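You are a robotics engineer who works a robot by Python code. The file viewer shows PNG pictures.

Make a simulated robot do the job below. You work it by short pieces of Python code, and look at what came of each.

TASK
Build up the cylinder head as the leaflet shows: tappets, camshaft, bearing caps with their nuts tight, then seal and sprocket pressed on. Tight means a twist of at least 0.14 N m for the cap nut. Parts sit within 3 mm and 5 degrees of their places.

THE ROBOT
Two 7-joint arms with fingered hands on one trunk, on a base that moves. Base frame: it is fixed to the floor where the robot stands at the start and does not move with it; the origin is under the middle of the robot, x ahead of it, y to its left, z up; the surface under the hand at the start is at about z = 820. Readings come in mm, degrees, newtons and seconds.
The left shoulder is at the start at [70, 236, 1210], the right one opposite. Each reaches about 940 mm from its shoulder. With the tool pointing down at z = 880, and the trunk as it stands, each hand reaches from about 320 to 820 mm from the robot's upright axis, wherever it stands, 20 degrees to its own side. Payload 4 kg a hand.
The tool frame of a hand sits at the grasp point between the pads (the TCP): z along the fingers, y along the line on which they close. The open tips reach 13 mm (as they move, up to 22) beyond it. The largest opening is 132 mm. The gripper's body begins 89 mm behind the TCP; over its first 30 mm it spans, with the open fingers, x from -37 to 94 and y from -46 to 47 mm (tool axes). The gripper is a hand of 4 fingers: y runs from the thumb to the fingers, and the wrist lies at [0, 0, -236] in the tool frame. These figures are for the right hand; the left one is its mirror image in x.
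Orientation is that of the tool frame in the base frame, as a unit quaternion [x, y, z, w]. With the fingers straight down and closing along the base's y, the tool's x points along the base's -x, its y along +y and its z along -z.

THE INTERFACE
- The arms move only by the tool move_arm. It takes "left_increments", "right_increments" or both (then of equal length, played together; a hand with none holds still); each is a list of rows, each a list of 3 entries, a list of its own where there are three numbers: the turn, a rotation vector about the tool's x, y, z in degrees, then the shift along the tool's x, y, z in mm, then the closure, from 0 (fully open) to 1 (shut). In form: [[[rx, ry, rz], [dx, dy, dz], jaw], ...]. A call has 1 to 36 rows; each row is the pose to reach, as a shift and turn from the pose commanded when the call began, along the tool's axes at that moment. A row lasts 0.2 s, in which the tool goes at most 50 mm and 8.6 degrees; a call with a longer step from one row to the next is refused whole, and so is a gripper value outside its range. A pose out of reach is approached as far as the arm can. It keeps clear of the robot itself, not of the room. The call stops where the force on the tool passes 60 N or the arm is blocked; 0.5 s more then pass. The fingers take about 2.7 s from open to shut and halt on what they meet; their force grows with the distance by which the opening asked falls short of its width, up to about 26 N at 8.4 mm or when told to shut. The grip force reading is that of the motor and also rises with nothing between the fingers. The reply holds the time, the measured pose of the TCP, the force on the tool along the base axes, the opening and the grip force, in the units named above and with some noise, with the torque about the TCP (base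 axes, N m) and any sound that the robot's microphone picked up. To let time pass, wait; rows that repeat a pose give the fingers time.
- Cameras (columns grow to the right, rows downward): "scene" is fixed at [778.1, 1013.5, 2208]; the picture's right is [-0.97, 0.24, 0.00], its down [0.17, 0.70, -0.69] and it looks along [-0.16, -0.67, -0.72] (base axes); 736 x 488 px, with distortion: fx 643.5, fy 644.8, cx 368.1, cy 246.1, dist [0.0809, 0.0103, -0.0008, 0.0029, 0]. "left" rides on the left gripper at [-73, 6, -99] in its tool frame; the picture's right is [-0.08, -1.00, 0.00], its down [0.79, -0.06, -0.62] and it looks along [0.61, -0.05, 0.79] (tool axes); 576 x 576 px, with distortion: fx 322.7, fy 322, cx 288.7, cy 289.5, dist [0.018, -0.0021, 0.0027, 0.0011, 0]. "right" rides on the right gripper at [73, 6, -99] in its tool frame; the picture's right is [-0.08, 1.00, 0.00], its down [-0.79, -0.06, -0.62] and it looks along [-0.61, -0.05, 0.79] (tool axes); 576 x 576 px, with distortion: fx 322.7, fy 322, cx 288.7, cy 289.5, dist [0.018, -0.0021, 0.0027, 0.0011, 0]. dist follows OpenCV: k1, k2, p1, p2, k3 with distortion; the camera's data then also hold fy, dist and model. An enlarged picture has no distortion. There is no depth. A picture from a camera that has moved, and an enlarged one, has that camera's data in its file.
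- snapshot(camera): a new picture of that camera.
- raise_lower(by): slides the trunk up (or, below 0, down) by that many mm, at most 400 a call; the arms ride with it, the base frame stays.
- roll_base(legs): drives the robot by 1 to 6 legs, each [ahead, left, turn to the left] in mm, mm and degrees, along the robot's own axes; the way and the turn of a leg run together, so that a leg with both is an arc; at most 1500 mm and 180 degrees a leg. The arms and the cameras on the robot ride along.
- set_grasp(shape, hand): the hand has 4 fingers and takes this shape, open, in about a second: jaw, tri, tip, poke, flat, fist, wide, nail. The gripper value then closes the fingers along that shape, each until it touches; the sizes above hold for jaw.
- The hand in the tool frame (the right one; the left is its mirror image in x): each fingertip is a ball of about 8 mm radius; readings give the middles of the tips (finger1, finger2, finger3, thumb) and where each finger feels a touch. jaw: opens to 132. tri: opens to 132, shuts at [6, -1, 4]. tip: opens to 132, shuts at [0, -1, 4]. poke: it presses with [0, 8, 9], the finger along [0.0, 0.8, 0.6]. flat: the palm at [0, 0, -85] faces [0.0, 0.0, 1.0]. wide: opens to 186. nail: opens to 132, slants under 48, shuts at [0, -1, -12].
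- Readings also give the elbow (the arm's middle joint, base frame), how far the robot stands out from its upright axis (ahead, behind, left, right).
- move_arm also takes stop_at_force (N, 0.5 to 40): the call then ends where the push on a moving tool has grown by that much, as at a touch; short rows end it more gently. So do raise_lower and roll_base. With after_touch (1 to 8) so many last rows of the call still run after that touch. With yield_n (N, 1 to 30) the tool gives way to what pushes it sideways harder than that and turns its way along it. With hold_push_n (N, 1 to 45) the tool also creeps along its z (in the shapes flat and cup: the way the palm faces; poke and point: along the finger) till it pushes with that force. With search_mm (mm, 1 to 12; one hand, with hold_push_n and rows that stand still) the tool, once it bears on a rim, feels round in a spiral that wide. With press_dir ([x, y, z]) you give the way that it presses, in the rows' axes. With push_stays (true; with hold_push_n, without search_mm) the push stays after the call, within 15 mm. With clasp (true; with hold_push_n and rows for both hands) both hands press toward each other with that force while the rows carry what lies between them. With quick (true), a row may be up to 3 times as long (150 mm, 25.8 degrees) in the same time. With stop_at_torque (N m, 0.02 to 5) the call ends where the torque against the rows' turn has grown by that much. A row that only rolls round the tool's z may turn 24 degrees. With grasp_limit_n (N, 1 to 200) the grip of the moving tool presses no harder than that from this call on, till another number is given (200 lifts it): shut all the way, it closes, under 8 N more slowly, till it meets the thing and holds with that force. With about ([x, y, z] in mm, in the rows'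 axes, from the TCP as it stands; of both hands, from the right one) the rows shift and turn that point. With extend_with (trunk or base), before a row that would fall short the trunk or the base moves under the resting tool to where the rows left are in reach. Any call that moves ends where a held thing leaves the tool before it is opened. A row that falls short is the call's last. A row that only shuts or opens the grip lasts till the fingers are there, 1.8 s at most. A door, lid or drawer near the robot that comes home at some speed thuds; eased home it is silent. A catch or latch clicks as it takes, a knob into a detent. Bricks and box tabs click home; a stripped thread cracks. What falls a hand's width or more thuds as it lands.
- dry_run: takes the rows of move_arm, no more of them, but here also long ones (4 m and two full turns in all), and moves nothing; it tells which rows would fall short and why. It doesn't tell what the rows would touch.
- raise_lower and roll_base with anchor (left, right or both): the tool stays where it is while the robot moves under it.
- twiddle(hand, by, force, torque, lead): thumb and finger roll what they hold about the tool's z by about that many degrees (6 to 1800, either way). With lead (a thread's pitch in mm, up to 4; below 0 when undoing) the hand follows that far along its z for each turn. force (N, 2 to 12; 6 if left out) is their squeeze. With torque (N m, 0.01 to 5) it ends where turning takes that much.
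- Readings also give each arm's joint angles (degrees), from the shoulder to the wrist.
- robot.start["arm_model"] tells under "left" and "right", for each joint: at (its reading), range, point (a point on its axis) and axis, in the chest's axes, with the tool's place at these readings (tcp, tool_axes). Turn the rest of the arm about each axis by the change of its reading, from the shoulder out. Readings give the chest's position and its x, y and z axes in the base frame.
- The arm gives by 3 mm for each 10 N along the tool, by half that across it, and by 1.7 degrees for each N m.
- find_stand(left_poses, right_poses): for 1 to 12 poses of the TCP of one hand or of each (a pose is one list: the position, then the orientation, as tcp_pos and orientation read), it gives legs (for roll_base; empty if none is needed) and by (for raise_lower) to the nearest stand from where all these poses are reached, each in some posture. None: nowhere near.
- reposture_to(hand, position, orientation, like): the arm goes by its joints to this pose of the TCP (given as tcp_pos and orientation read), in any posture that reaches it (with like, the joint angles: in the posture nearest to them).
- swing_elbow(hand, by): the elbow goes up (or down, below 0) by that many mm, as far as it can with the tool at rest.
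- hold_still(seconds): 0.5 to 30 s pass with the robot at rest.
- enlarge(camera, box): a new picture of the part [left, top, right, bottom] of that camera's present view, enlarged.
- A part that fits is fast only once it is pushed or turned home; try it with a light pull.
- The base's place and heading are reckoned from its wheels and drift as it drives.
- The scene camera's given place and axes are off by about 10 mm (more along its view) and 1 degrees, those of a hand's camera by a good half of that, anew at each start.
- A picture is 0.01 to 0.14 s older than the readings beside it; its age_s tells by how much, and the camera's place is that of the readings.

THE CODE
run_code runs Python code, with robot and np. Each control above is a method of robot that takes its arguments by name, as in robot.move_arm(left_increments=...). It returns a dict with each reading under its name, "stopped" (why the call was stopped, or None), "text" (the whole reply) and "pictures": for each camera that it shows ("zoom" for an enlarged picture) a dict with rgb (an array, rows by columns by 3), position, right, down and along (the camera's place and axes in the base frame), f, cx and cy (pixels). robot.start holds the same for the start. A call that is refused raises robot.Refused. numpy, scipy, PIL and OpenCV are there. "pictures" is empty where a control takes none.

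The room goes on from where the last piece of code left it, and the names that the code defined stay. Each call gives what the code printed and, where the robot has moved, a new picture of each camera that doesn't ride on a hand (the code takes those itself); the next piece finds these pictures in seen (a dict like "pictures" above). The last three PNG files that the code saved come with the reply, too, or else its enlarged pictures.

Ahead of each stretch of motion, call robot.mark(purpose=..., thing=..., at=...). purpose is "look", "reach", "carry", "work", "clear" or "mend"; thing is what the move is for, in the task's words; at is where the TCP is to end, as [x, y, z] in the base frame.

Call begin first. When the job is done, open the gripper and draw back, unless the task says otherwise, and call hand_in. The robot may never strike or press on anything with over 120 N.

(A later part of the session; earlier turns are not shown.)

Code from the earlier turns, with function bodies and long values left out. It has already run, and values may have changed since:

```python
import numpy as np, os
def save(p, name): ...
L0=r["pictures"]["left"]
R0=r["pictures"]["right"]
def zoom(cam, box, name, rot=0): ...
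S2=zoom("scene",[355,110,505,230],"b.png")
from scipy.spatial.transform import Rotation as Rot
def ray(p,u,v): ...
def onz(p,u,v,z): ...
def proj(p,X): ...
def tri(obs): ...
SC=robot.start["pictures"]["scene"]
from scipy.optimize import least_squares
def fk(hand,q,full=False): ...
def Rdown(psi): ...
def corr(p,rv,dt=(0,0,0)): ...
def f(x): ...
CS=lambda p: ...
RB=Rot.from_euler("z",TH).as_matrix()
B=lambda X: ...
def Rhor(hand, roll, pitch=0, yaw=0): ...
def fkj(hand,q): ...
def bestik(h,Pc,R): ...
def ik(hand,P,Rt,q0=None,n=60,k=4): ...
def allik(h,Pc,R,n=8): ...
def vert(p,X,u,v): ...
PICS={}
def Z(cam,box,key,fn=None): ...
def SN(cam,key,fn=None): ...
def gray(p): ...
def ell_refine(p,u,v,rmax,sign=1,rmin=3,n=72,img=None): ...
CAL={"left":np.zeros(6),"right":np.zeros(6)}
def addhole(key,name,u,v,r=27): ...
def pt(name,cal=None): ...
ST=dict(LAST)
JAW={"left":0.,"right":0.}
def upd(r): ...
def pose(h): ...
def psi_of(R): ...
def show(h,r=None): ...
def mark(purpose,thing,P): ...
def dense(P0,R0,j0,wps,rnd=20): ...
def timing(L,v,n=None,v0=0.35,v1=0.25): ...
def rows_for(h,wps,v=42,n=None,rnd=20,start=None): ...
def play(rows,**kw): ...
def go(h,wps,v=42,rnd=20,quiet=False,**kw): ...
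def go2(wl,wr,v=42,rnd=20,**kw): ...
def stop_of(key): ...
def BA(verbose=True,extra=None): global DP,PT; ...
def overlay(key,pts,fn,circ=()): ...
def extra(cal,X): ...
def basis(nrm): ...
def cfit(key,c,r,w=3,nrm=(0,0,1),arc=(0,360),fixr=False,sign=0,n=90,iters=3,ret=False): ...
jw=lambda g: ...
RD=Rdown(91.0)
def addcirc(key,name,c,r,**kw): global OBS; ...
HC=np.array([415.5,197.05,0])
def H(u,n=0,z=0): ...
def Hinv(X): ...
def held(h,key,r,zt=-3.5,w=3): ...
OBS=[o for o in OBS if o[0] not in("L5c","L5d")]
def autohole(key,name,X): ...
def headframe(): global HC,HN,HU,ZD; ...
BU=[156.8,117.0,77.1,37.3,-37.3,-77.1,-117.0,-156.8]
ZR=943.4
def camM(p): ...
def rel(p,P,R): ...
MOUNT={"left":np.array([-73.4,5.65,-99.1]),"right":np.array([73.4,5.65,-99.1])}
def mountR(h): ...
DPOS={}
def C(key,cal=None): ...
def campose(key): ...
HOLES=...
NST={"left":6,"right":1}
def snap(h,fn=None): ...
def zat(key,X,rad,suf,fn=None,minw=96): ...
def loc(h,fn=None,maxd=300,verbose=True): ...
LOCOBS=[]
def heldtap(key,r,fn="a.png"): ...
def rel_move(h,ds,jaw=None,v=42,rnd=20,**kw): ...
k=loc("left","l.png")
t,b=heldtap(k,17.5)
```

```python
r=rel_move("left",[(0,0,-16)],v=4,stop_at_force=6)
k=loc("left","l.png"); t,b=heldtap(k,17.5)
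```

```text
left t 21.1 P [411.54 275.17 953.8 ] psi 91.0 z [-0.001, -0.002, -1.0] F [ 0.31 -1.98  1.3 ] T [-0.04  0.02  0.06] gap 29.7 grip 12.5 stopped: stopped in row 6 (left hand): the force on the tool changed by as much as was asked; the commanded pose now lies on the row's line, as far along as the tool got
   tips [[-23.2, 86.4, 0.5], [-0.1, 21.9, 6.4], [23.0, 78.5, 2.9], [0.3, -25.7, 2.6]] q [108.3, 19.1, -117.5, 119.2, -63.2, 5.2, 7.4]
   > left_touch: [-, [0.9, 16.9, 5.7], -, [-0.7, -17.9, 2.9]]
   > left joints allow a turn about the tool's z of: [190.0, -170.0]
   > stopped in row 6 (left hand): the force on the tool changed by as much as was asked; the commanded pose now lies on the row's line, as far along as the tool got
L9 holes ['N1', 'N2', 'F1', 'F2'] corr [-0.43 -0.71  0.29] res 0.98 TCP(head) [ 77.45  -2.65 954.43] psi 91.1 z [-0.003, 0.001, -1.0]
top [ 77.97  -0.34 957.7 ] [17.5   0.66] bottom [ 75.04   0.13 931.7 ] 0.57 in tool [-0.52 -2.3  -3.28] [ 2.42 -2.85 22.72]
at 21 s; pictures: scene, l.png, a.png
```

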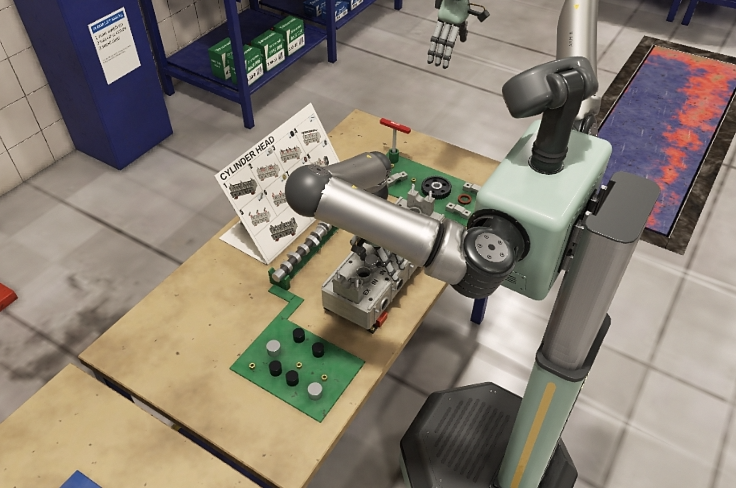

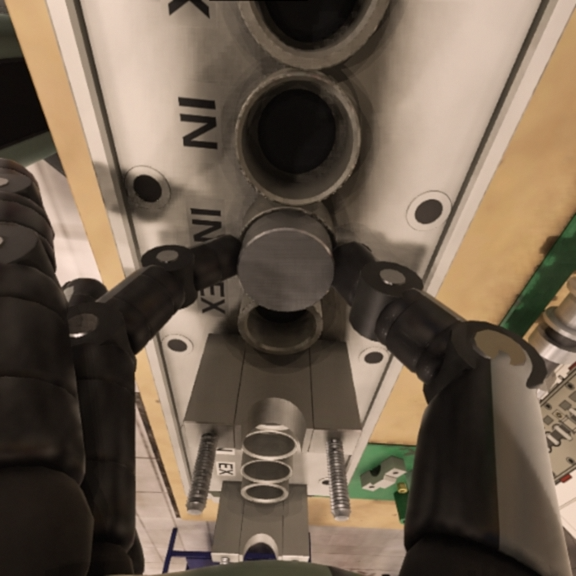

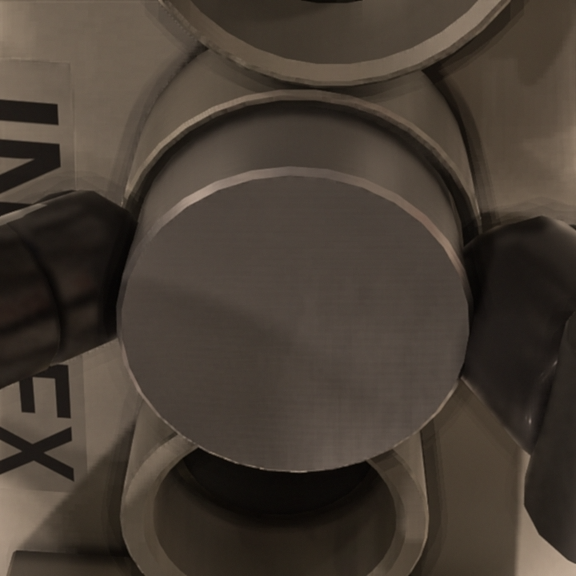

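```python
mark("clear","silver tappet",H(77,0,1050))
r=play({"left":[[[0,0,0],[0,0,-1],jw(46)]]}); show("left",r)
k=loc("left","l.png"); kk=zat(k,H(77,0,950),32,"t","a.png")
for z in(950,953,956,959): c,r_,q=cfit(kk,H(77.1,0,z),17.5,w=2.5); print(z,Hinv(c),r_,q)
for z in (925,928,931): print("floor",z,[(Hinv(c),round(r_,2),q) for c,r_,q in (cfit("L5b",H(117,0,z),13.5,w=2,sign=1),cfit("L1b",H(-77.1,0,z),13.5,w=2,sign=1,arc=(180,360)))])
```

```text
left t 21.7 P [410.11 276.56 954.5 ] psi 91.0 z [-0.001, -0.002, -1.0] F [ 0.28  0.   -0.5 ] T [0.04 0.03 0.03] gap 32.5 grip 0.1 stopped: None
   tips [[-23.2, 86.4, 0.5], [0.0, 24.3, 5.9], [23.0, 78.5, 2.9], [-0.8, -27.2, 2.1]] q [108.3, 19.1, -117.5, 119.4, -63.3, 5.1, 7.6]
   > left_touch: [-, [-0.1, 17.4, 5.6], -, [-0.1, -18.1, 4.7]]
   > left joints allow a turn about the tool's z of: [190.0, -170.0]
L10 holes ['N1', 'N2', 'F1', 'F2'] corr [ 0.64 -0.21  0.5 ] res 0.94 TCP(head) [ 78.29  -3.2  954.32] psi 91.1 z [-0.004, 0.001, -1.0]
950 [ 76.45  -0.32 950.  ] 17.703662884824816 0.7
953 [ 77.97  -0.34 953.  ] 16.754684395293904 0.8
956 [ 80.    -0.46 956.  ] 16.247533285626 0.8222222222222222
959 [ 77.23  -1.12 959.  ] 17.37708735441989 0.28888888888888886
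floor 925 [(array([116.95,   0.14, 925.  ]), np.float64(14.12), np.float64(0.7888888888888889)), (array([-77.11,   0.19, 925.  ]), np.float64(13.82), np.float64(1.0))]
floor 928 [(array([117.42,   0.09, 928.  ]), np.float64(13.85), np.float64(0.7888888888888889)), (array([-76.01,   0.5 , 928.  ]), np.float64(13.73), np.float64(1.0))]
floor 931 [(array([117.89,   0.04, 931.  ]), np.float64(13.58), np.float64(0.7888888888888889)), (array([-74.87,   0.8 , 931.  ]), np.float64(13.65), np.float64(1.0))]
at 22 s; pictures: scene, l.png, a.png
```

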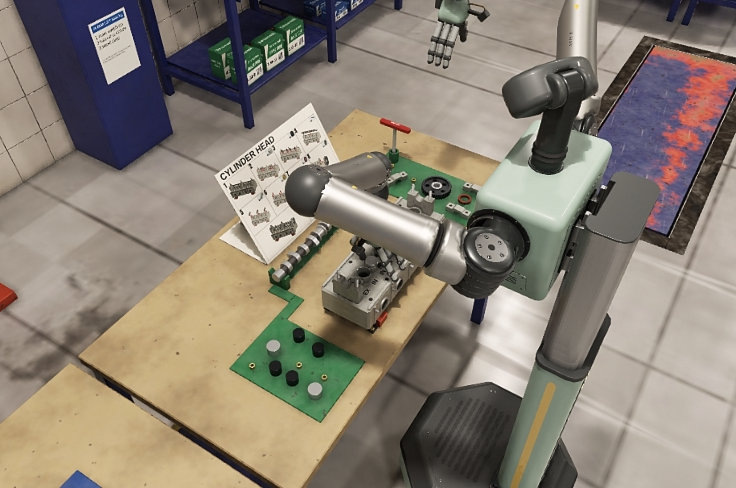

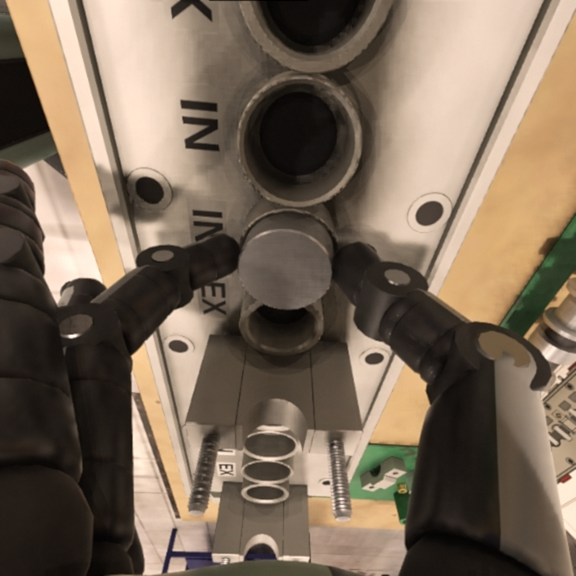

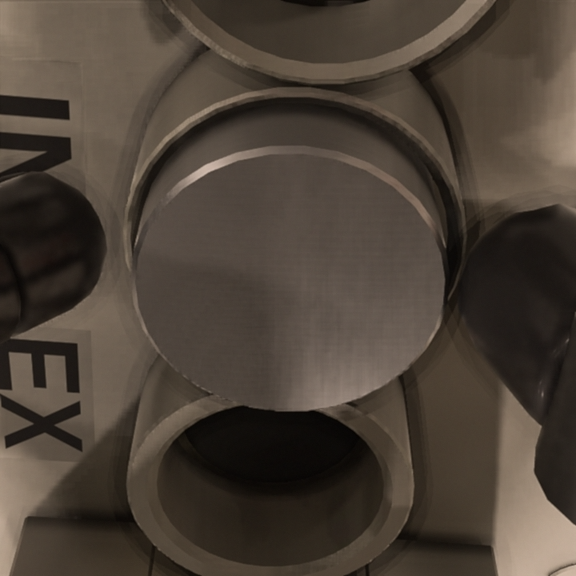

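```python
ZT=849.8
TAP={"s3":cfit("L1c",onz(C("L1c"),221,310,ZT),17.5)[0],"b4":cfit("L1c",onz(C("L1c"),171,142,ZT),15.3)[0],"b2":cfit("L2a",onz(C("L2a"),369,385,ZT),15.3)[0],
"s1":cfit("L2c",onz(C("L2c"),432,160,ZT),17.5)[0],"b1":cfit("L2c",onz(C("L2c"),152,488,ZT),15.3)[0],"s4":cfit("R1b",onz(C("R1b"),306,365,ZT),17.5)[0]}
TAP["b3"]=TAP["b4"]+np.array([483-429.9,611.9-613,0]); print(TAP)
PINCH={"left":np.array([0.3,-2.8]),"right":np.array([0,-2.0])}
def best_pose(h,key=None):
    P,R=pose(h)
    if key is None: return P,R
    P2,R2=campose(key)
    return (P2,R2) if key in DPOS and any(o[0].startswith(key+"h") for o in LOCOBS) else ((P+P2)/2,R2)
def gof(h,start,wps,v=42,rnd=20,quiet=False,**kw):
    r=play({h:rows_for(h,wps,v,rnd=rnd,start=start)},**kw)
    if not quiet or r["stopped"]: show(h,r)
    return r
def tcp_for(h,X,R,dz=0): return np.array(X)-R@np.r_[PINCH[h],0]+[0,0,dz]
def grip(h,j,**kw):
    r=play({h:[[[0,0,0],[0,0,0],j]]},**kw); return r
def to_tappet(h,name,key,rad):
    X=TAP[name]; P,R=best_pose(h,key); T=tcp_for(h,X,RD,28); j=jw(2*rad+11)
    mark("reach",("silver" if name[0]=="s" else "black")+" tappet",tcp_for(h,X,RD,-1))
    gof(h,(P,R),[(P+[0,0,45],RD,JAW[h]),((P[0],P[1]+15,1042),RD,j),((0.5*(P[0]+T[0]),445,1045),RD,j),(T+[0,-10,70],RD,j),(T,RD,j)],rnd=30,quiet=True)
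def take_tappet(h,name,rad):
    k=snap(h); kk=zat(k,TAP[name],30,"t"); c,r_,q=cfit(kk,TAP[name],rad,w=4); c2,_,_=cfit(kk,c,rad,w=1.5); print(name,c,round(r_,2),round(q,2))
    assert abs(r_-rad)<0.7 and q>0.45
    P,R=campose(k); T=tcp_for(h,c2,RD,-1.5)
    gof(h,(P,R),[((T[0],T[1],P[2]-12),RD,None),(T,RD,None)],v=20,rnd=6,quiet=True)
    r=grip(h,1.0,grasp_limit_n=12); show(h,r)
to_tappet("left","s3",k,17.5)
k=snap("left","l.png")
```

```text
{'s3': array([350.99, 623.63, 849.8 ]), 'b4': array([419.63, 625.1 , 849.8 ]), 'b2': array([415.96, 522.44, 849.8 ]), 's1': array([513.48, 580.9 , 849.8 ]), 'b1': array([484.26, 513.84, 849.8 ]), 's4': array([ 659.53, -176.24,  849.8 ]), 'b3': array([472.73, 624.  , 849.8 ])}
at 26 s; pictures: scene, l.png
```

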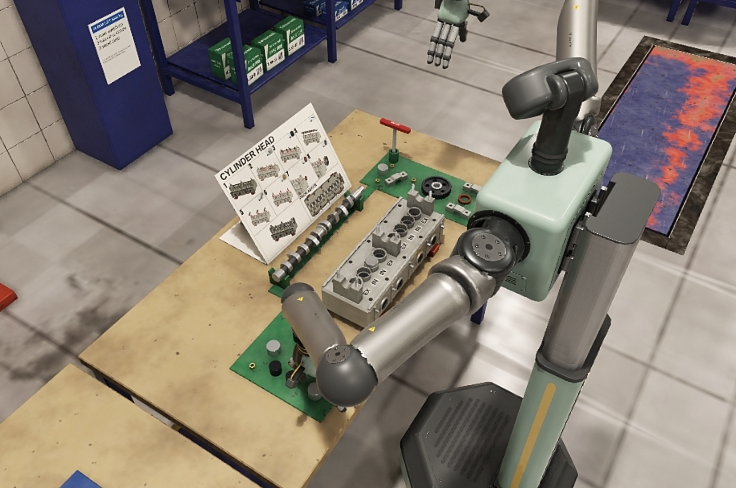

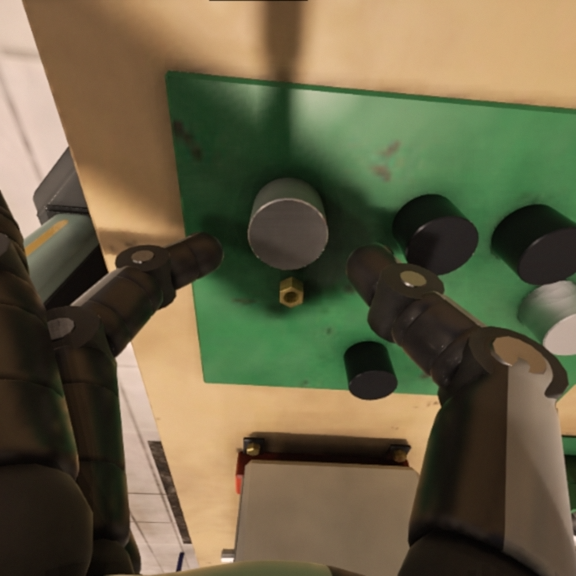

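```python
kk=zat(k,TAP["b3"],35,"x"); print(cfit(kk,TAP["b3"],15.3,w=4,arc=(60,300)))
take_tappet("left","s3",17.5)
def to_bore(h,i,name):
    P,R=pose(h); T=tcp_for(h,H(BU[i],0,0),RD,ZR+24.5+9)
    mark("carry",("silver" if name[0]=="s" else "black")+" tappet",T-[0,0,20])
    s=1 if h=="left" else -1
    ye=HC[1]+s*262
    gof(h,(P,R),[(P+[0,0,60],RD,1),((0.5*(P[0]+T[0]),ye if s*(P[1]-ye)>0 else P[1],1050),RD,1),((T[0],T[1]+s*22,1052),RD,1),(T+[0,0,35],RD,1),(T,RD,1)] ,rnd=30)
to_bore("left",5,"s3")
k=loc("left","l.png"); t,b=heldtap(k,17.5)
```

```text
(array([472.35, 626.11, 849.8 ]), np.float64(15.366542141229774), np.float64(0.7922077922077922))
s3 [351.73 624.15 849.8 ] 17.17 0.63
left t 29.1 P [348.69 622.74 848.4 ] psi 90.9 z [-0.001, -0.002, -1.0] F [ 0.07 -0.07 -0.1 ] T [-0.01  0.01  0.03] gap 30.2 grip 12.5 stopped: None
   tips [[-22.7, 89.7, -3.5], [0.6, 21.8, 5.1], [23.1, 90.7, -2.6], [-0.1, -25.7, 2.3]] q [94.5, 80.0, -123.3, 118.7, -63.5, -12.7, -54.2]
   > left_touch: [-, [0.2, 16.7, 5.2], -, [-0.2, -18.3, 3.0]]
   > left joints allow a turn about the tool's z of: [120.0, -220.0]
left t 33.9 P [414.3  122.11 975.9 ] psi 90.9 z [0.0, 0.0, -1.0] F [ 0.43 -0.14 -1.6 ] T [ 0.03  0.01 -0.03] gap 30.0 grip 11.6 stopped: None
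   tips [[-23.0, 77.7, 3.9], [0.6, 21.8, 5.1], [22.5, 83.6, 2.6], [0.2, -25.0, 3.2]] q [108.9, -4.4, -111.7, 100.5, -63.8, 14.2, 14.9]
   > left_touch: [-, [0.2, 15.6, 4.5], -, [0.3, -18.1, 3.2]]
   > left joints allow a turn about the tool's z of: [190.0, -160.0]
L13 holes ['N3', 'N4', 'F3', 'F4'] corr [ 0.34 -0.57 -0.03] res 0.95 TCP(head) [-76.34  -1.52 977.26] psi 91.0 z [0.0, -0.003, -1.0]
top [-77.03   1.65 978.76] [17.13  0.73] bottom [-76.82   1.62 952.76] 1.0 in tool [ 0.69 -3.17 -1.5 ] [ 0.42 -3.13 24.5 ]
at 34 s; pictures: scene, l.png, a.png
```

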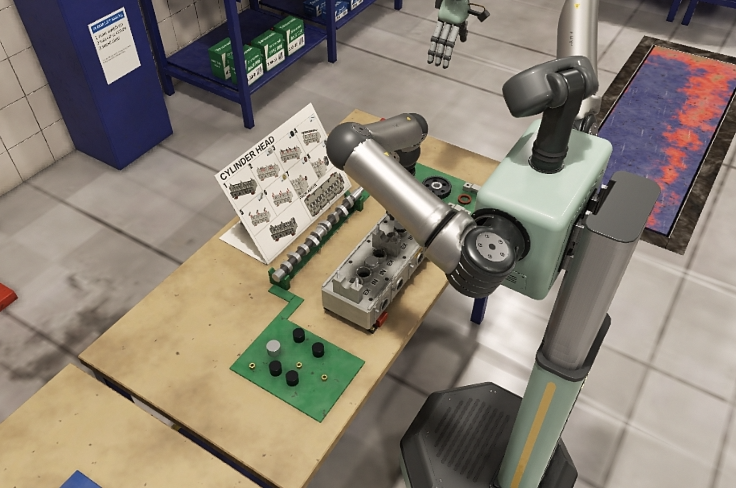

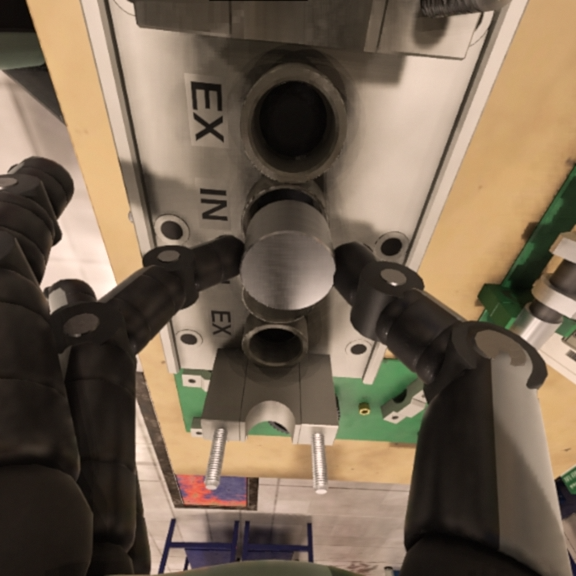

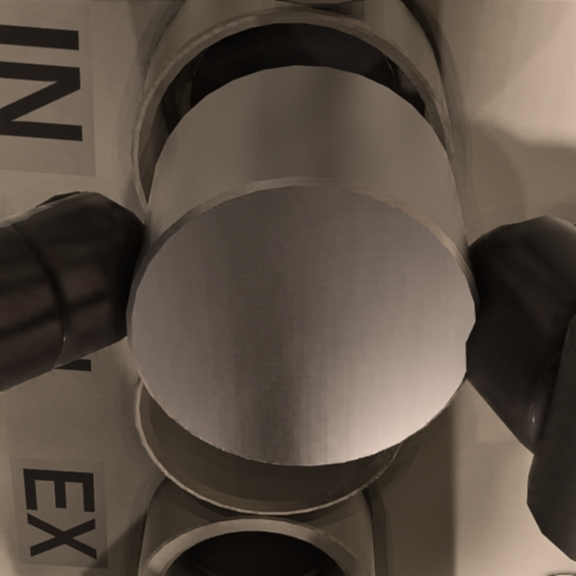

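```python
TAP["b3"]=np.array([472.35,626.1,849.8])
def insert(h,k,i,t,b,rad,zend=956.0):
    P,R=campose(k); d=H(BU[i])-(0.8*b+0.2*t); d[2]=0
    r=gof(h,(P,R),[(P+d+[0,0,-4],R,1),(P+d+[0,0,zend-P[2]],R,1)],v=5,rnd=2,stop_at_force=8,quiet=True)
    k=loc(h); P,R=campose(k)
    if P[2]<960.5:
        mark("clear","tappet",P+[0,0,80]); grip(h,jw(2*rad+11))
        k=loc(h,verbose=False); check_tap(k,i,rad)
    else: print("NOT IN"); heldtap(k,rad)
    return k
def check_tap(k,i,rad):
    kk=zat(k,H(BU[i],0,950),32,"c","a.png")
    c,r_,q=cfit(kk,H(BU[i],0,ZD+26),rad-.2,w=1.5); print("seated top",Hinv(c),round(r_,2),round(q,2))
k=insert("left",k,5,t,b,17.5)
```

```text
L14 holes ['N4', 'F4'] corr [1.2  0.1  0.54] res 0.39 TCP(head) [-76.77  -2.76 956.81] psi 91.0 z [0.002, -0.002, -1.0]
seated top [-76.56  -0.4  951.43] 17.48 0.79
at 37 s; pictures: scene, a.png
```

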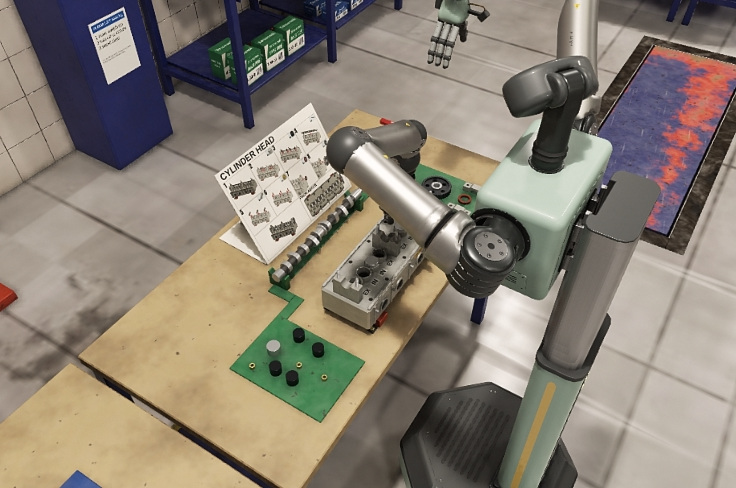

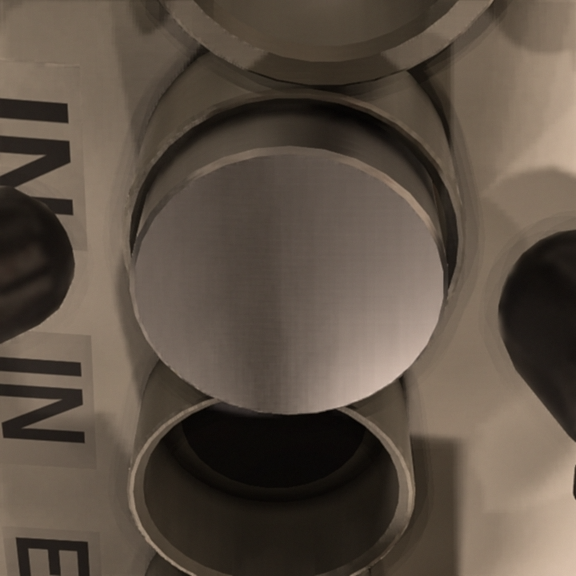

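```python
def to_tappet(h,name,key,rad,psi=91):
    Rg=Rdown(psi); X=TAP[name]; P,R=best_pose(h,key); T=tcp_for(h,X,Rg,28); j=jw(2*rad+11)
    mark("reach",("silver" if name[0]=="s" else "black")+" tappet",tcp_for(h,X,Rg,-1))
    gof(h,(P,R),[(P+[0,0,50],RD,JAW[h]),((P[0],P[1]+15,1042),RD,j),((0.5*(P[0]+T[0]),max(445,P[1]+60),1045),Rg,j),(T+[0,-10,70],Rg,j),(T,Rg,j)],rnd=30,quiet=True)
def take_tappet(h,name,rad,psi=91):
    Rg=Rdown(psi)
    k=snap(h); kk=zat(k,TAP[name],30,"t"); c,r_,q=cfit(kk,TAP[name],rad,w=4); c2,_,_=cfit(kk,c,rad,w=1.5); print(name,c,round(r_,2),round(q,2))
    assert abs(r_-rad)<0.7 and q>0.45
    P,R=campose(k); T=tcp_for(h,c2,Rg,-1.5)
    r=gof(h,(P,R),[((T[0],T[1],P[2]-12),Rg,None),(T,Rg,None)],v=20,rnd=6,quiet=True)
    r=grip(h,1.0,grasp_limit_n=12); show(h,r)
to_tappet("left","s1",k,17.5,96); take_tappet("left","s1",17.5,96)
k=snap("left","b.png")
to_bore("left",1,"s1")
k=loc("left","l.png"); t,b=heldtap(k,17.5)
```

```text
s1 [514.81 579.05 849.8 ] 17.63 0.86
left t 44.6 P [510.06 580.36 847.  ] psi 96.0 z [0.002, -0.001, -1.0] F [ 0.07  0.07 -0.1 ] T [ 0.   -0.03  0.  ] gap 31.1 grip 12.0 stopped: None
   tips [[-23.4, 90.8, -2.8], [-0.1, 21.8, 5.3], [23.3, 91.2, -2.7], [0.1, -25.5, 2.5]] q [94.5, 52.5, -123.1, 92.1, -60.2, 1.6, -45.3]
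   > left_touch: [-, [-0.2, 16.6, 4.4], -, [-0.2, -20.2, 3.6]]
   > left joints allow a turn about the tool's z of: [130.0, -220.0]
left t 47.9 P [412.48 312.17 977.  ] psi 91.2 z [-0.003, 0.008, -1.0] F [-0.37  0.91 -0.7 ] T [-0.03  0.01  0.02] gap 31.0 grip 12.9 stopped: None
   tips [[-22.7, 87.5, 0.1], [-0.1, 21.8, 5.3], [23.5, 83.8, 1.9], [0.1, -25.5, 2.5]] q [110.7, 26.0, -116.3, 122.6, -66.4, 6.9, 4.4]
   > left_touch: [-, [-0.1, 14.6, 5.0], -, [-0.2, -17.7, 4.0]]
   > left joints allow a turn about the tool's z of: [180.0, -170.0]
L18 holes ['N0', 'N2', 'F0', 'F2'] corr [1.67 0.25 0.18] res 0.65 TCP(head) [114.85   0.03 977.37] psi 91.3 z [-0.003, 0.008, -1.0]
top [113.7    3.51 978.85] [17.16  0.77] bottom [114.26   3.37 952.85] 1.0 in tool [ 1.15 -3.47 -1.5 ] [ 0.8  -3.41 24.5 ]
at 48 s; pictures: scene, b.png, l.png, a.png
```

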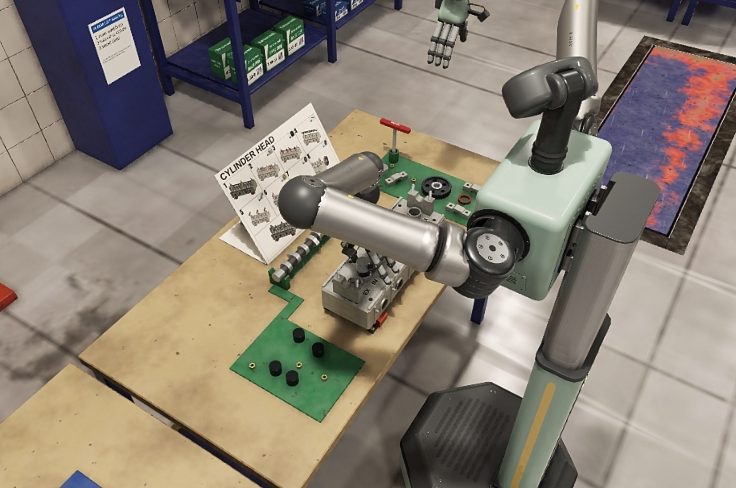

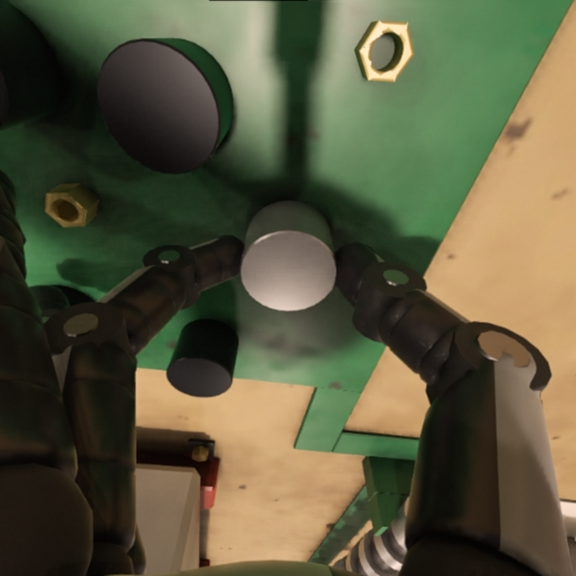

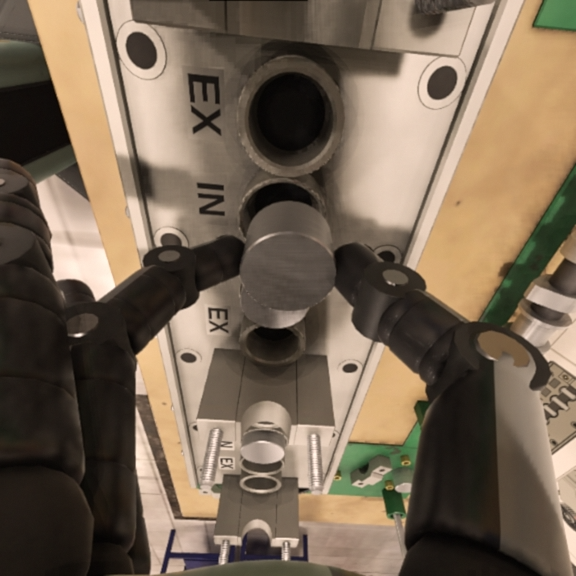

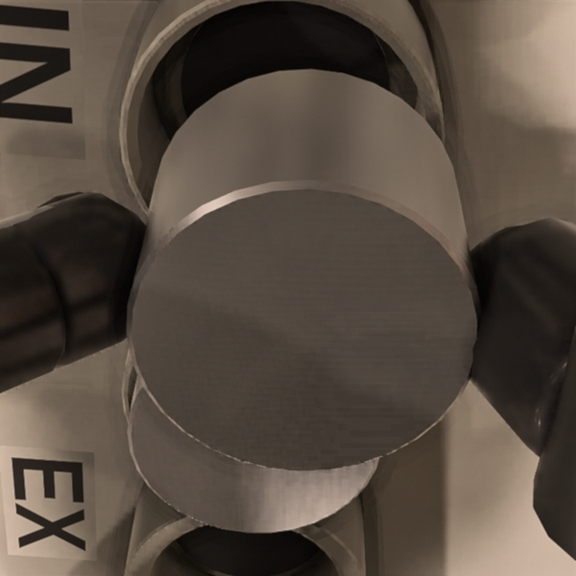

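```python
NUT={"n1":onz(C("L17"),384,51,833.8),"n2":PT["n2"],"n3":PT["n3"]}; print(NUT, onz(C("L17"),165,106,ZT), onz(C("L17"),200,374,ZT))
k=insert("left",k,1,t,b,17.5)
kL=k
# plan for the right arm
for tgt in [(560,-190,1120),(640,-176,1060)]:
    Pc=np.array(tgt)-[-5,203,1298]; q=ik("right",Pc,Rdown(91),[100,30,-118,90,-62,0,-10],n=100); print(q)
print(ST["right_joint angles"],pose("right")[0])
print(onz(C("R1b"),125,385,960),onz(C("R1b"),125,385,1000), tri([(C("R1"),282,215),(corr(dict(CS(S2),position=CS(S2)["position"]),np.zeros(3)),0,0)]) if False else "")
def CSB(p):
    q=CS(p)
    for kk in("position","right","down","along"): q[kk]=RB.T@q[kk]
    return q
print("wrench ends",tri([(C("R1"),282,216),(CSB(S2),285,78)]),tri([(C("R1"),286,277),(CSB(S2),169,40)]))
print("leaflet top right",tri([(C("R1"),409,386),(CSB(SC),311,102)]))
```

```text
{'n1': array([527.79, 648.05, 833.8 ]), 'n2': array([431.64, 582.43, 833.69]), 'n3': array([357.44, 576.74, 833.9 ])} [472.88 626.28 849.8 ] [484.5  515.47 849.8 ]
L19 holes ['N0', 'N2', 'F0', 'F2'] corr [ 0.39 -0.78 -0.57] res 1.27 TCP(head) [116.97  -3.04 956.65] psi 91.4 z [-0.005, 0.006, -1.0]
seated top [116.89  -0.12 951.43] 17.04 0.87
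(array([ 129.64,   44.36, -133.16,   83.63,  -80.34,   28.53,  -59.9 ]), np.float64(2.2146436127169625e-12), np.float64(3.6648104324792286))
(array([ 114.07,   32.  , -131.46,   60.27,  -75.71,   31.43,  -66.25]), np.float64(7.145459661660579e-10), np.float64(8.285244986901318))
[-17.4, 146.4, 16.2, 84.6, -83.5, 53.6, 15.5] [ 489.18 -240.63 1293.6 ]
[ 613.32 -253.08  960.  ] [ 594.95 -251.24 1000.  ] 
wrench ends (array([ 598.68, -251.07,  983.26]), array([3.22, 3.22])) (array([ 704.46, -252.08,  978.95]), array([2.74, 2.74]))
leaflet top right (array([ 843.06,  -73.85, 1094.66]), array([1.58, 1.58]))
at 51 s; pictures: scene, a.png
```

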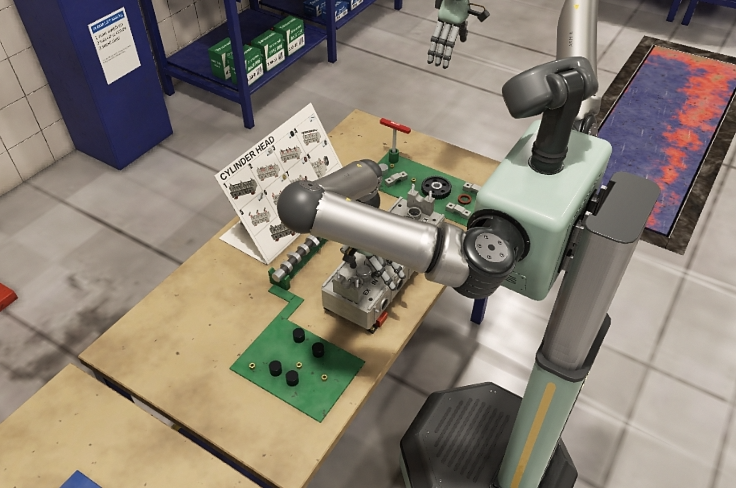

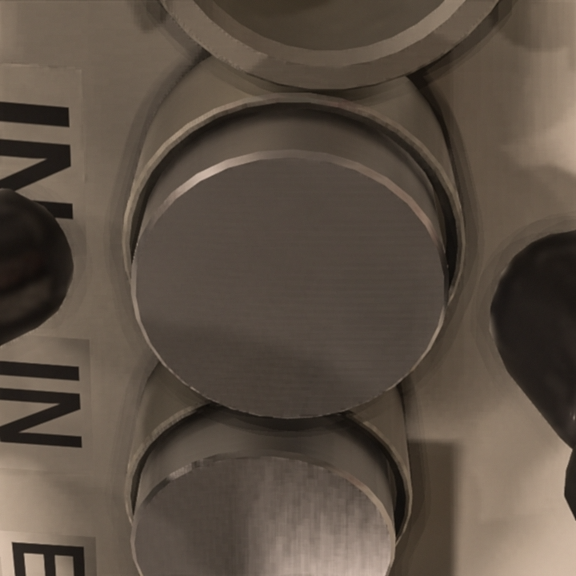

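```python
def chest():
    return RB.T@np.array(ST["chest position"],float), RB.T@np.array(ST["chest axes"],float).T
def ikB(h,P,R,q0,n=100):
    c,M=chest(); return ik(h,M.T@(np.array(P,float)-c),M.T@R,q0,n=n)
def fkB(h,q):
    c,M=chest(); P,R,_,pts=fkj(h,q); return c+M@P,M@R,c+pts@M.T
q0=np.array(ST["right_joint angles"]); print(fkB("right",q0)[0],pose("right")[0])
tg=(590,-185,1090)
q1=ikB("right",tg,Rdown(-75),[110,30,-125,80,-70,20,100]); print(q1)
for s in np.linspace(0,1,9):
    P,R,pts=fkB("right",q0+(q1[0]-q0)*s); print(round(s,2),P.round(0),R[:,2].round(2),pts[3].round(0))
for P,psi in [((659,-176,848),-75),((418,80,956),-65),((418,80,1050),-65)]: print(ikB("right",P,Rdown(psi),q1[0]))
```

```text
[ 484.87 -238.79 1296.6 ] [ 489.18 -240.63 1293.6 ]
(array([ 123.31,   42.83, -130.9 ,   78.29,  -78.5 ,   26.61,  105.12]), np.float64(4.496196378001647e-12), np.float64(5.49544005571272))
0.0 [ 485. -239. 1297.] [ 0.  0. -1.] [ 187. -214. 1573.]
0.12 [ 417. -360. 1286.] [ 0.14  0.11 -0.98] [ 102. -283. 1539.]
0.25 [ 366. -415. 1210.] [ 0.22  0.26 -0.94] [  49. -335. 1469.]
0.38 [ 362. -402. 1111.] [ 0.25  0.43 -0.87] [  42. -368. 1385.]
0.5 [ 398. -337. 1032.] [ 0.19  0.57 -0.8 ] [  81. -379. 1315.]
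0.62 [ 451. -253.  992.] [ 0.07  0.62 -0.78] [ 150. -369. 1281.]
0.75 [ 500. -185.  989.] [-0.05  0.55 -0.84] [ 227. -341. 1293.]
0.88 [ 545. -159. 1018.] [-0.09  0.33 -0.94] [ 285. -299. 1349.]
1.0 [ 590. -185. 1090.] [ 0. -0. -1.] [ 308. -246. 1432.]
(array([  85.54,   27.83, -120.72,   40.94,  -64.13,   21.29,   94.77]), np.float64(7.866696720029506e-08), np.float64(19.871235817840784))
(array([ 107.1 ,   30.11, -117.23,  121.96,  -66.73,    3.05,  154.57]), np.float64(8.570314198887777e-13), np.float64(17.267778289936345))
(array([ 122.06,   30.9 , -116.14,  125.21,  -67.34,   17.31,  157.1 ]), np.float64(9.140338801772347e-13), np.float64(14.896706594872768))
at 51 s; pictures: none, as the robot has not moved
```

```python
for tg in [(500,-180,1000),(480,-190,1050),(520,-185,1000),(450,-200,1020),(540,-180,980)]:
    q1=ikB("right",tg,Rdown(-75),[110,30,-125,80,-70,20,100])
    path=[fkB("right",q0+(q1[0]-q0)*s) for s in np.linspace(0,1,21)]; Ps=np.array([p[0] for p in path]); i=Ps[:,2].argmin()
    d=(Ps[-1]-Ps[0])/np.linalg.norm(Ps[-1]-Ps[0]); dev=np.linalg.norm(np.cross(Ps-Ps[0],d),axis=1).max()
    print(tg,q1[0].round(0),round(q1[2]),"low",Ps[i].round(0),path[i][1][:,2].round(2),"dev",round(dev),"maxx",Ps[:,0].max().round(0),"maxy",Ps[:,1].max().round(0))
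```

```text
(500, -180, 1000) [ 115.   60. -123.  102.  -77.   10.  116.] 7 low [ 445. -198.  966.] [-0.04  0.35 -0.94] dev 251 maxx 500.0 maxy -174.0
(480, -190, 1050) [ 126.   62. -126.  106.  -82.   14.  115.] 2 low [ 423. -211. 1005.] [-0.02  0.42 -0.91] dev 242 maxx 485.0 maxy -177.0
(520, -185, 1000) [ 114.   57. -123.   97.  -76.   11.  113.] 8 low [ 459. -200.  961.] [-0.04  0.36 -0.93] dev 255 maxx 520.0 maxy -178.0
(450, -200, 1020) [ 121.   69. -123.  112.  -83.    9.  115.] 1 low [ 406. -218.  992.] [-0.03  0.32 -0.95] dev 240 maxx 485.0 maxy -195.0
(540, -180, 980) [ 110.   54. -122.   92.  -74.   11.  112.] 10 low [ 471. -200.  941.] [-0.05  0.37 -0.93] dev 261 maxx 540.0 maxy -174.0
at 51 s; pictures: none, as the robot has not moved
```

```python
to_tappet("left","b2",kL,15.3); show("left")
T=tcp_for("right",TAP["s4"],Rdown(-75),28)
rows=rows_for("right",[((620,-176,1080),Rdown(-75),0.6),(T,Rdown(-75),0.65)])
print(robot.dry_run(right_increments=rows)["text"])
rows=rows_for("right",[((620,-176,1080),Rdown(-75),0.6),(T,Rdown(-75),0.65),((620,-176,1040),Rdown(-75),0.6),((418,80,1050),Rdown(-65),1),((418,80,956),Rdown(-65),1)])
print(robot.dry_run(right_increments=rows)["text"])
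```

```text
left t 54.2 P [412.45 524.75 876.2 ] psi 90.9 z [-0.001, -0.002, -1.0] F [-0.15  0.42 -0.1 ] T [-0.01  0.03  0.  ] gap 41.9 grip 0.1 stopped: None
   tips [[-23.2, 100.8, -10.8], [-0.1, 27.9, 4.3], [23.1, 103.2, -12.7], [-0.7, -29.5, 3.1]] q [100.0, 59.4, -124.5, 118.2, -64.5, -7.4, -34.4]
right hand would fall short: row 14, 15, 16, 17, 18 (row 14: joint 1, 2 at its end (1 is at the shoulder); short by 6.0 mm and 0.0 degrees; another posture of the arm reaches the last pose; with extend_with the robot looks for a place from which the rows are in reach)
right fingertips at the last pose, as now bent (base frame): [[407.0, -615.0, 874.0], [395.0, -635.0, 874.0], [383.0, -655.0, 874.0], [267.0, -559.0, 875.0]]
right hand would fall short: row 14, 15, 16, 17, 18, 29, 30, 31, 32 (row 14: joint 1, 2 at its end (1 is at the shoulder); short by 9.0 mm and 0.0 degrees; another posture of the arm reaches the last pose; with extend_with the robot looks for a place from which the rows are in reach)
right fingertips at the last pose, as now bent (base frame): [[423.0, -249.0, 951.0], [414.0, -270.0, 951.0], [406.0, -292.0, 951.0], [275.0, -217.0, 952.0]]
at 54 s; pictures: scene
```

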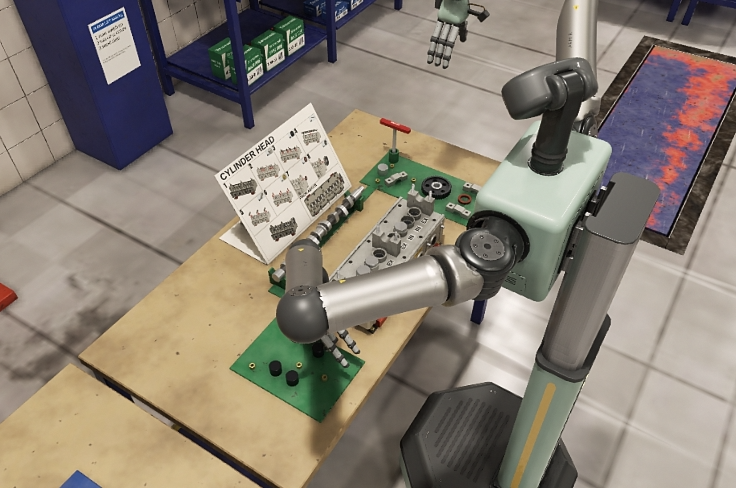

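```python
def repost(h,P,R,like):
    r=robot.reposture_to(hand=h,position=(RB@np.array(P,float)).tolist(),orientation=Rot.from_matrix(RB@R).as_quat().tolist(),like=[float(v) for v in like]); upd(r); show(h,r); return r
mark("reach","silver tappet",tcp_for("right",TAP["s4"],Rdown(-75),-1))
upd(robot.set_grasp(shape="tip",hand="right"))
for tg in [(510,-190,1040),(490,-260,1060),(470,-300,1060)]:
    q1=ikB("right",tg,Rdown(-75),[110,30,-125,80,-70,20,100]); print(q1)
    try:
        repost("right",tg,Rdown(-75),q1[0]); break
    except robot.Refused as e: print("refused",e)
kR=snap("right","r.png")
```

```text
(array([ 122.39,   58.49, -126.12,   99.62,  -79.61,   14.78,  112.86]), np.float64(2.4273962935918863e-13), np.float64(4.3914600927293606))
right t 61.7 P [ 509.73 -190.61 1039.8 ] psi -74.8 z [-0.003, 0.003, -1.0] F [-0.49 -0.64  0.5 ] T [-0.03  0.01 -0.01] gap 132.1 grip 0.2 stopped: None
   tips [[22.4, 102.8, -11.9], [0.0, 74.2, 4.9], [-23.0, 103.9, -12.0], [-0.1, -75.6, 3.9]] q [124.5, 58.0, -128.9, 100.6, -78.3, 15.7, 113.6]
at 62 s; pictures: scene, r.png
```

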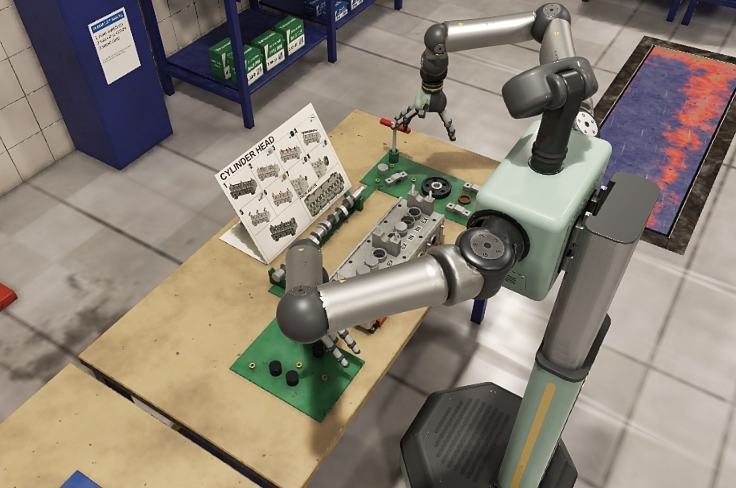

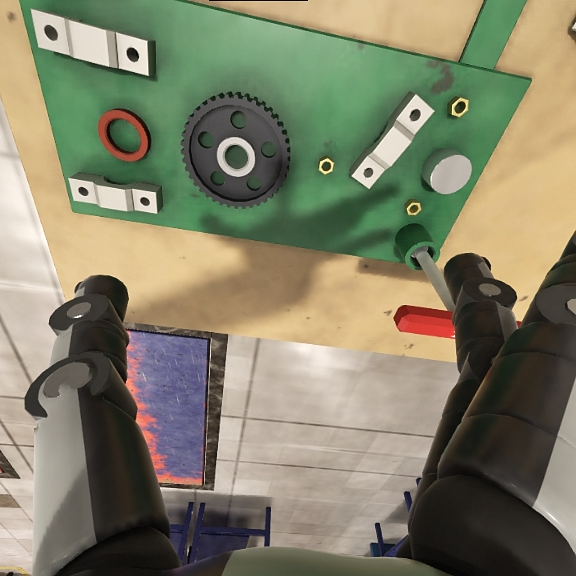

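```python
print(kR)
Z("right",[20,0,170,150],"R2a","a.png"); Z("right",[60,85,300,225],"R2b","b.png"); Z("right",[310,70,480,240],"R2c","c.png");
```

```text
R2
at 62 s; pictures: a.png, b.png, c.png
```

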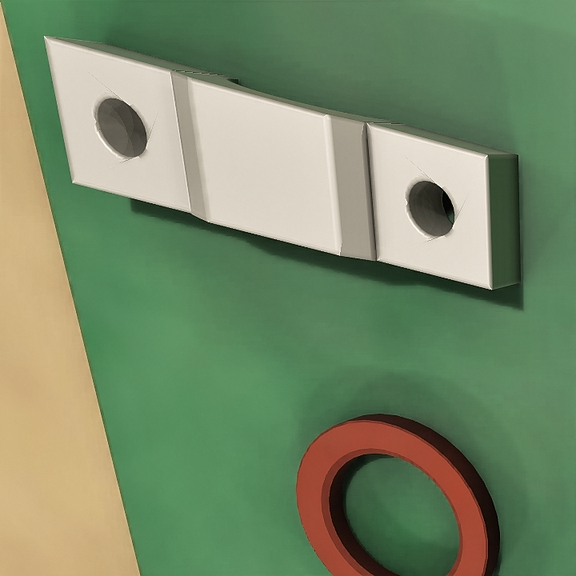

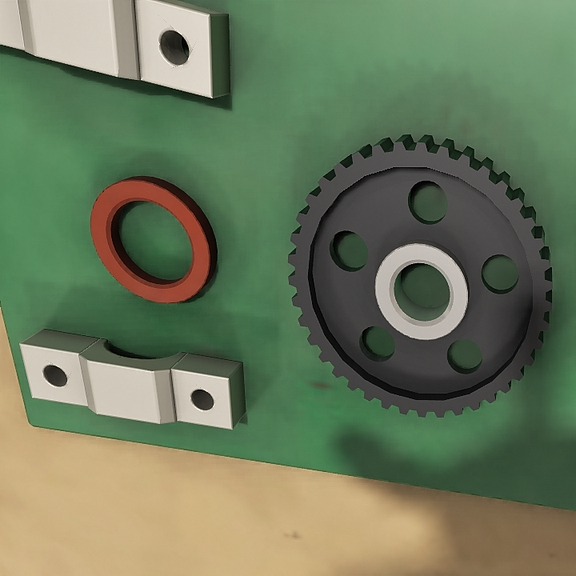

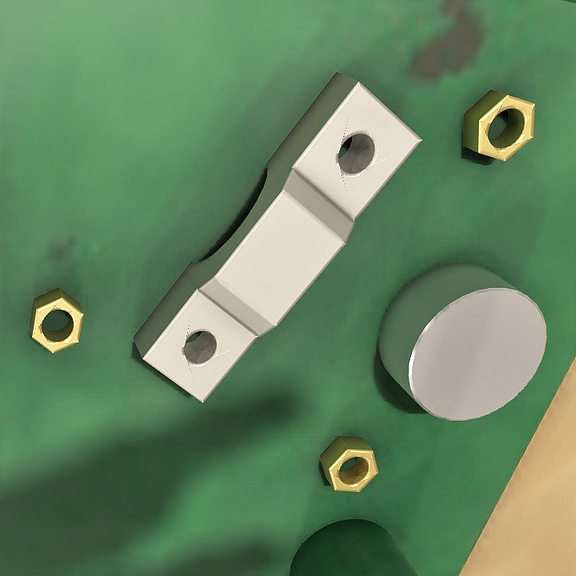

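```python
OBS+=[("R2a","cc_n",121,128),("R2a","cc_f",431,209),("R2b","cb_n",55,376),("R2b","cb_f",202,400),("R2b","hub",421,291),("R1a","hub",287,347),("R2c","nc",57,322),("R2c","nb",506,127),("R2c","na",353,470),("R2c","ca_l",356,153),("R2c","ca_r",199,347)]
addcirc("R2c","s4",onz(C("R2c"),478,354,ZT),17.4,w=2); addcirc("R1b","s4",TAP["s4"],17.4,w=2)
OBS+=[o for o in LOCOBS if stop_of(o[0]) in("L13","L18","L9")]
src='''
def BA(verbose=True,extra=None):
    global PT,DP
    names=sorted({n for k,n,u,v in OBS if len({stop_of(k2) for k2,n2,_,_ in OBS if n2==n})>1})
    ob=[o for o in OBS if o[1] in names]; stops=sorted({stop_of(o[0]) for o in ob})
    X0=np.array([PT[n] if n in PT else pt(n)[0] for n in names])
    O=[];Ms=[];D=[];ci=[];si=[];ni=[]
    for k,n,u,v in ob:
        p=PICS[k]; o,d=ray(p,u,v); M=np.array([p["right"],p["down"],p["along"]]).T
        dc=np.linalg.solve(M,d); U,_,Vt=np.linalg.svd(M)
        O.append(RB.T@o);Ms.append(RB.T@U@Vt);D.append(dc/np.linalg.norm(dc));ci.append(int(p["cam"]=="right"));si.append(stops.index(stop_of(k)));ni.append(names.index(n))
    O,Ms,D=map(np.array,(O,Ms,D)); ns=len(stops)
    def f(x):
        cal=x[:12].reshape(2,6); dp=x[12:12+6*ns].reshape(-1,6); X=x[12+6*ns:].reshape(-1,3)
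        w=X[ni]-(O+np.einsum("nij,nj->ni",Ms,cal[ci,3:])+dp[si,3:]); dist=np.linalg.norm(w,axis=1,keepdims=True)
        d=Rot.from_rotvec(dp[si,:3]).apply(np.einsum("nij,nj->ni",Ms,Rot.from_rotvec(cal[ci,:3]).apply(D)))
        e=(np.cross(w/dist,d)/(0.0003+0.08/dist)).ravel(); e=e/np.sqrt(np.sqrt(1+e**2/4))
        pr=[x[:3]/.008,x[3:6]/4,x[6:9]/.008,x[9:12]/4,(dp[:,:3]/.001).ravel(),(dp[:,3:]/.6).ravel()]
        if extra: pr.append(extra({"left":cal[0],"right":cal[1]},dict(zip(names,X))))
        return np.concatenate([e]+pr)
    s=least_squares(f,np.r_[CAL["left"],CAL["right"],np.zeros(6*ns),X0.ravel()],x_scale="jac")
    x=s.x; CAL["left"],CAL["right"]=x[:6].copy(),x[6:12].copy(); PT=dict(zip(names,x[12+6*ns:].reshape(-1,3))); DP=dict(zip(stops,x[12:12+6*ns].reshape(-1,6)))
    for k in stops: DPOS[k]=DP[k][3:].copy()
    sd=np.sqrt(np.diag(np.linalg.inv(s.jac.T@s.jac)))
    if verbose:
        for i,h in enumerate(("left","right")): print(h,np.degrees(CAL[h][:3]),CAL[h][3:],"sd",np.degrees(sd[6*i:6*i+3]),sd[6*i+3:6*i+6])
        res=np.linalg.norm(s.fun[:3*len(ob)].reshape(-1,3),axis=1); print("rms",np.sqrt((res**2).mean()),[(o[0],o[1],round(float(r),1)) for o,r in zip(ob,res) if r>2])
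        print({k:(np.degrees(v[:3]).round(2).tolist(),v[3:].round(1).tolist()) for k,v in DP.items()})
        for n in names: print(n,PT[n],end="; ")
        print()
'''
exec(src)
def extra(cal,X):
    e=[]
    for grp,s in (([n for n in X if n[0] in "FN" and n[1].isdigit()],.2),([n for n in X if n[0]=="S"],.3),([n for n in X if n in("n1","n2","n3","na","nb","nc")],.4),([n for n in X if n[:3] in("ca_","cb_","cc_")],.4),([n for n in X if n in("s2","s4","b2")],.4)):
        z=np.array([X[n][2] for n in grp]); e.append((z-z.mean())/s)
    return np.concatenate(e)
BA(extra=extra); headframe()
```

```text
R2c s4 [ 657.48 -180.7   849.8 ] 17.44 0.97
R1b s4 [ 659.52 -176.26  849.8 ] 17.33 0.89
left [ 0.06 -0.16 -0.41] [3.22 4.46 6.3 ] sd [0.06 0.08 0.07] [0.62 1.84 2.27]
right [ 0.3   0.18 -0.01] [ 2.73 -2.72 -4.7 ] sd [0.13 0.13 0.12] [1.22 1.96 2.34]
rms 0.5622544989500368 [('R1b', 'nc', 2.2)]
{'L1': ([-0.01, 0.0, 0.0], [-0.2, -0.3, 0.1]), 'L13': ([0.0, -0.0, -0.02], [-0.5, -0.4, -0.2]), 'L18': ([-0.0, -0.02, 0.03], [1.1, 0.6, 0.2]), 'L2': ([-0.0, 0.02, 0.02], [0.2, -0.2, 0.1]), 'L3': ([0.0, -0.01, 0.0], [0.6, 0.1, 0.1]), 'L5': ([0.01, 0.02, 0.01], [-0.6, 0.5, -0.5]), 'L9': ([-0.01, 0.01, -0.05], [-0.9, -0.4, 0.2]), 'R1': ([-0.0, -0.02, -0.01], [0.3, -0.2, 0.2]), 'R2': ([0.02, 0.0, 0.02], [0.2, 0.4, -0.2])}
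F0 [468.99 370.96 925.51]; F1 [470.3  290.14 925.47]; F2 [471.7  198.04 925.48]; F3 [473.39 105.51 925.38]; F4 [474.63  24.87 925.51]; N0 [354.78 369.18 925.47]; N1 [356.1  288.28 925.49]; N2 [357.61 196.04 925.45]; N3 [359.1  103.74 925.48]; N4 [360.44  22.88 925.52]; SLf [ 439.89  389.2  1006.31]; SLn [ 383.42  388.19 1006.34]; SRf [ 446.17    5.41 1006.39]; b2 [415.45 521.43 850.6 ]; ca_l [ 608.41 -139.27  842.89]; ca_r [ 586.77 -190.88  842.77]; cb_f [ 385.2  -257.73  843.03]; cc_f [ 385.35 -141.91  842.98]; cc_n [ 329.38 -140.15  842.73]; hub [ 467.15 -199.42  843.41]; n2 [431.58 581.38 833.74]; n3 [357.45 575.87 834.14]; na [ 646.04 -218.65  834.27]; nb [ 645.31 -127.82  834.09]; nc [ 549.04 -194.45  833.77]; s2 [350.71 518.97 850.26]; s4 [ 656.94 -177.29  850.36]; 
head [414.73 196.92   0.  ] 0.9373539045658782 925.4755073546614 {'N0': [173.2, -57.1, 925.5], 'N1': [92.3, -57.1, 925.5], 'N2': [0.1, -57.1, 925.4], 'N3': [-92.3, -57.1, 925.5], 'N4': [-173.1, -57.1, 925.5], 'F0': [173.1, 57.1, 925.5], 'F1': [92.3, 57.1, 925.5], 'F2': [0.2, 57.0, 925.5], 'F3': [-92.4, 57.2, 925.4], 'F4': [-173.0, 57.1, 925.5], 'SLf': [191.8, 28.3, 1006.3], 'SLn': [191.8, -28.2, 1006.3], 'SRf': [-192.0, 28.3, 1006.4]}
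at 62 s; pictures: none, as the robot has not moved
```

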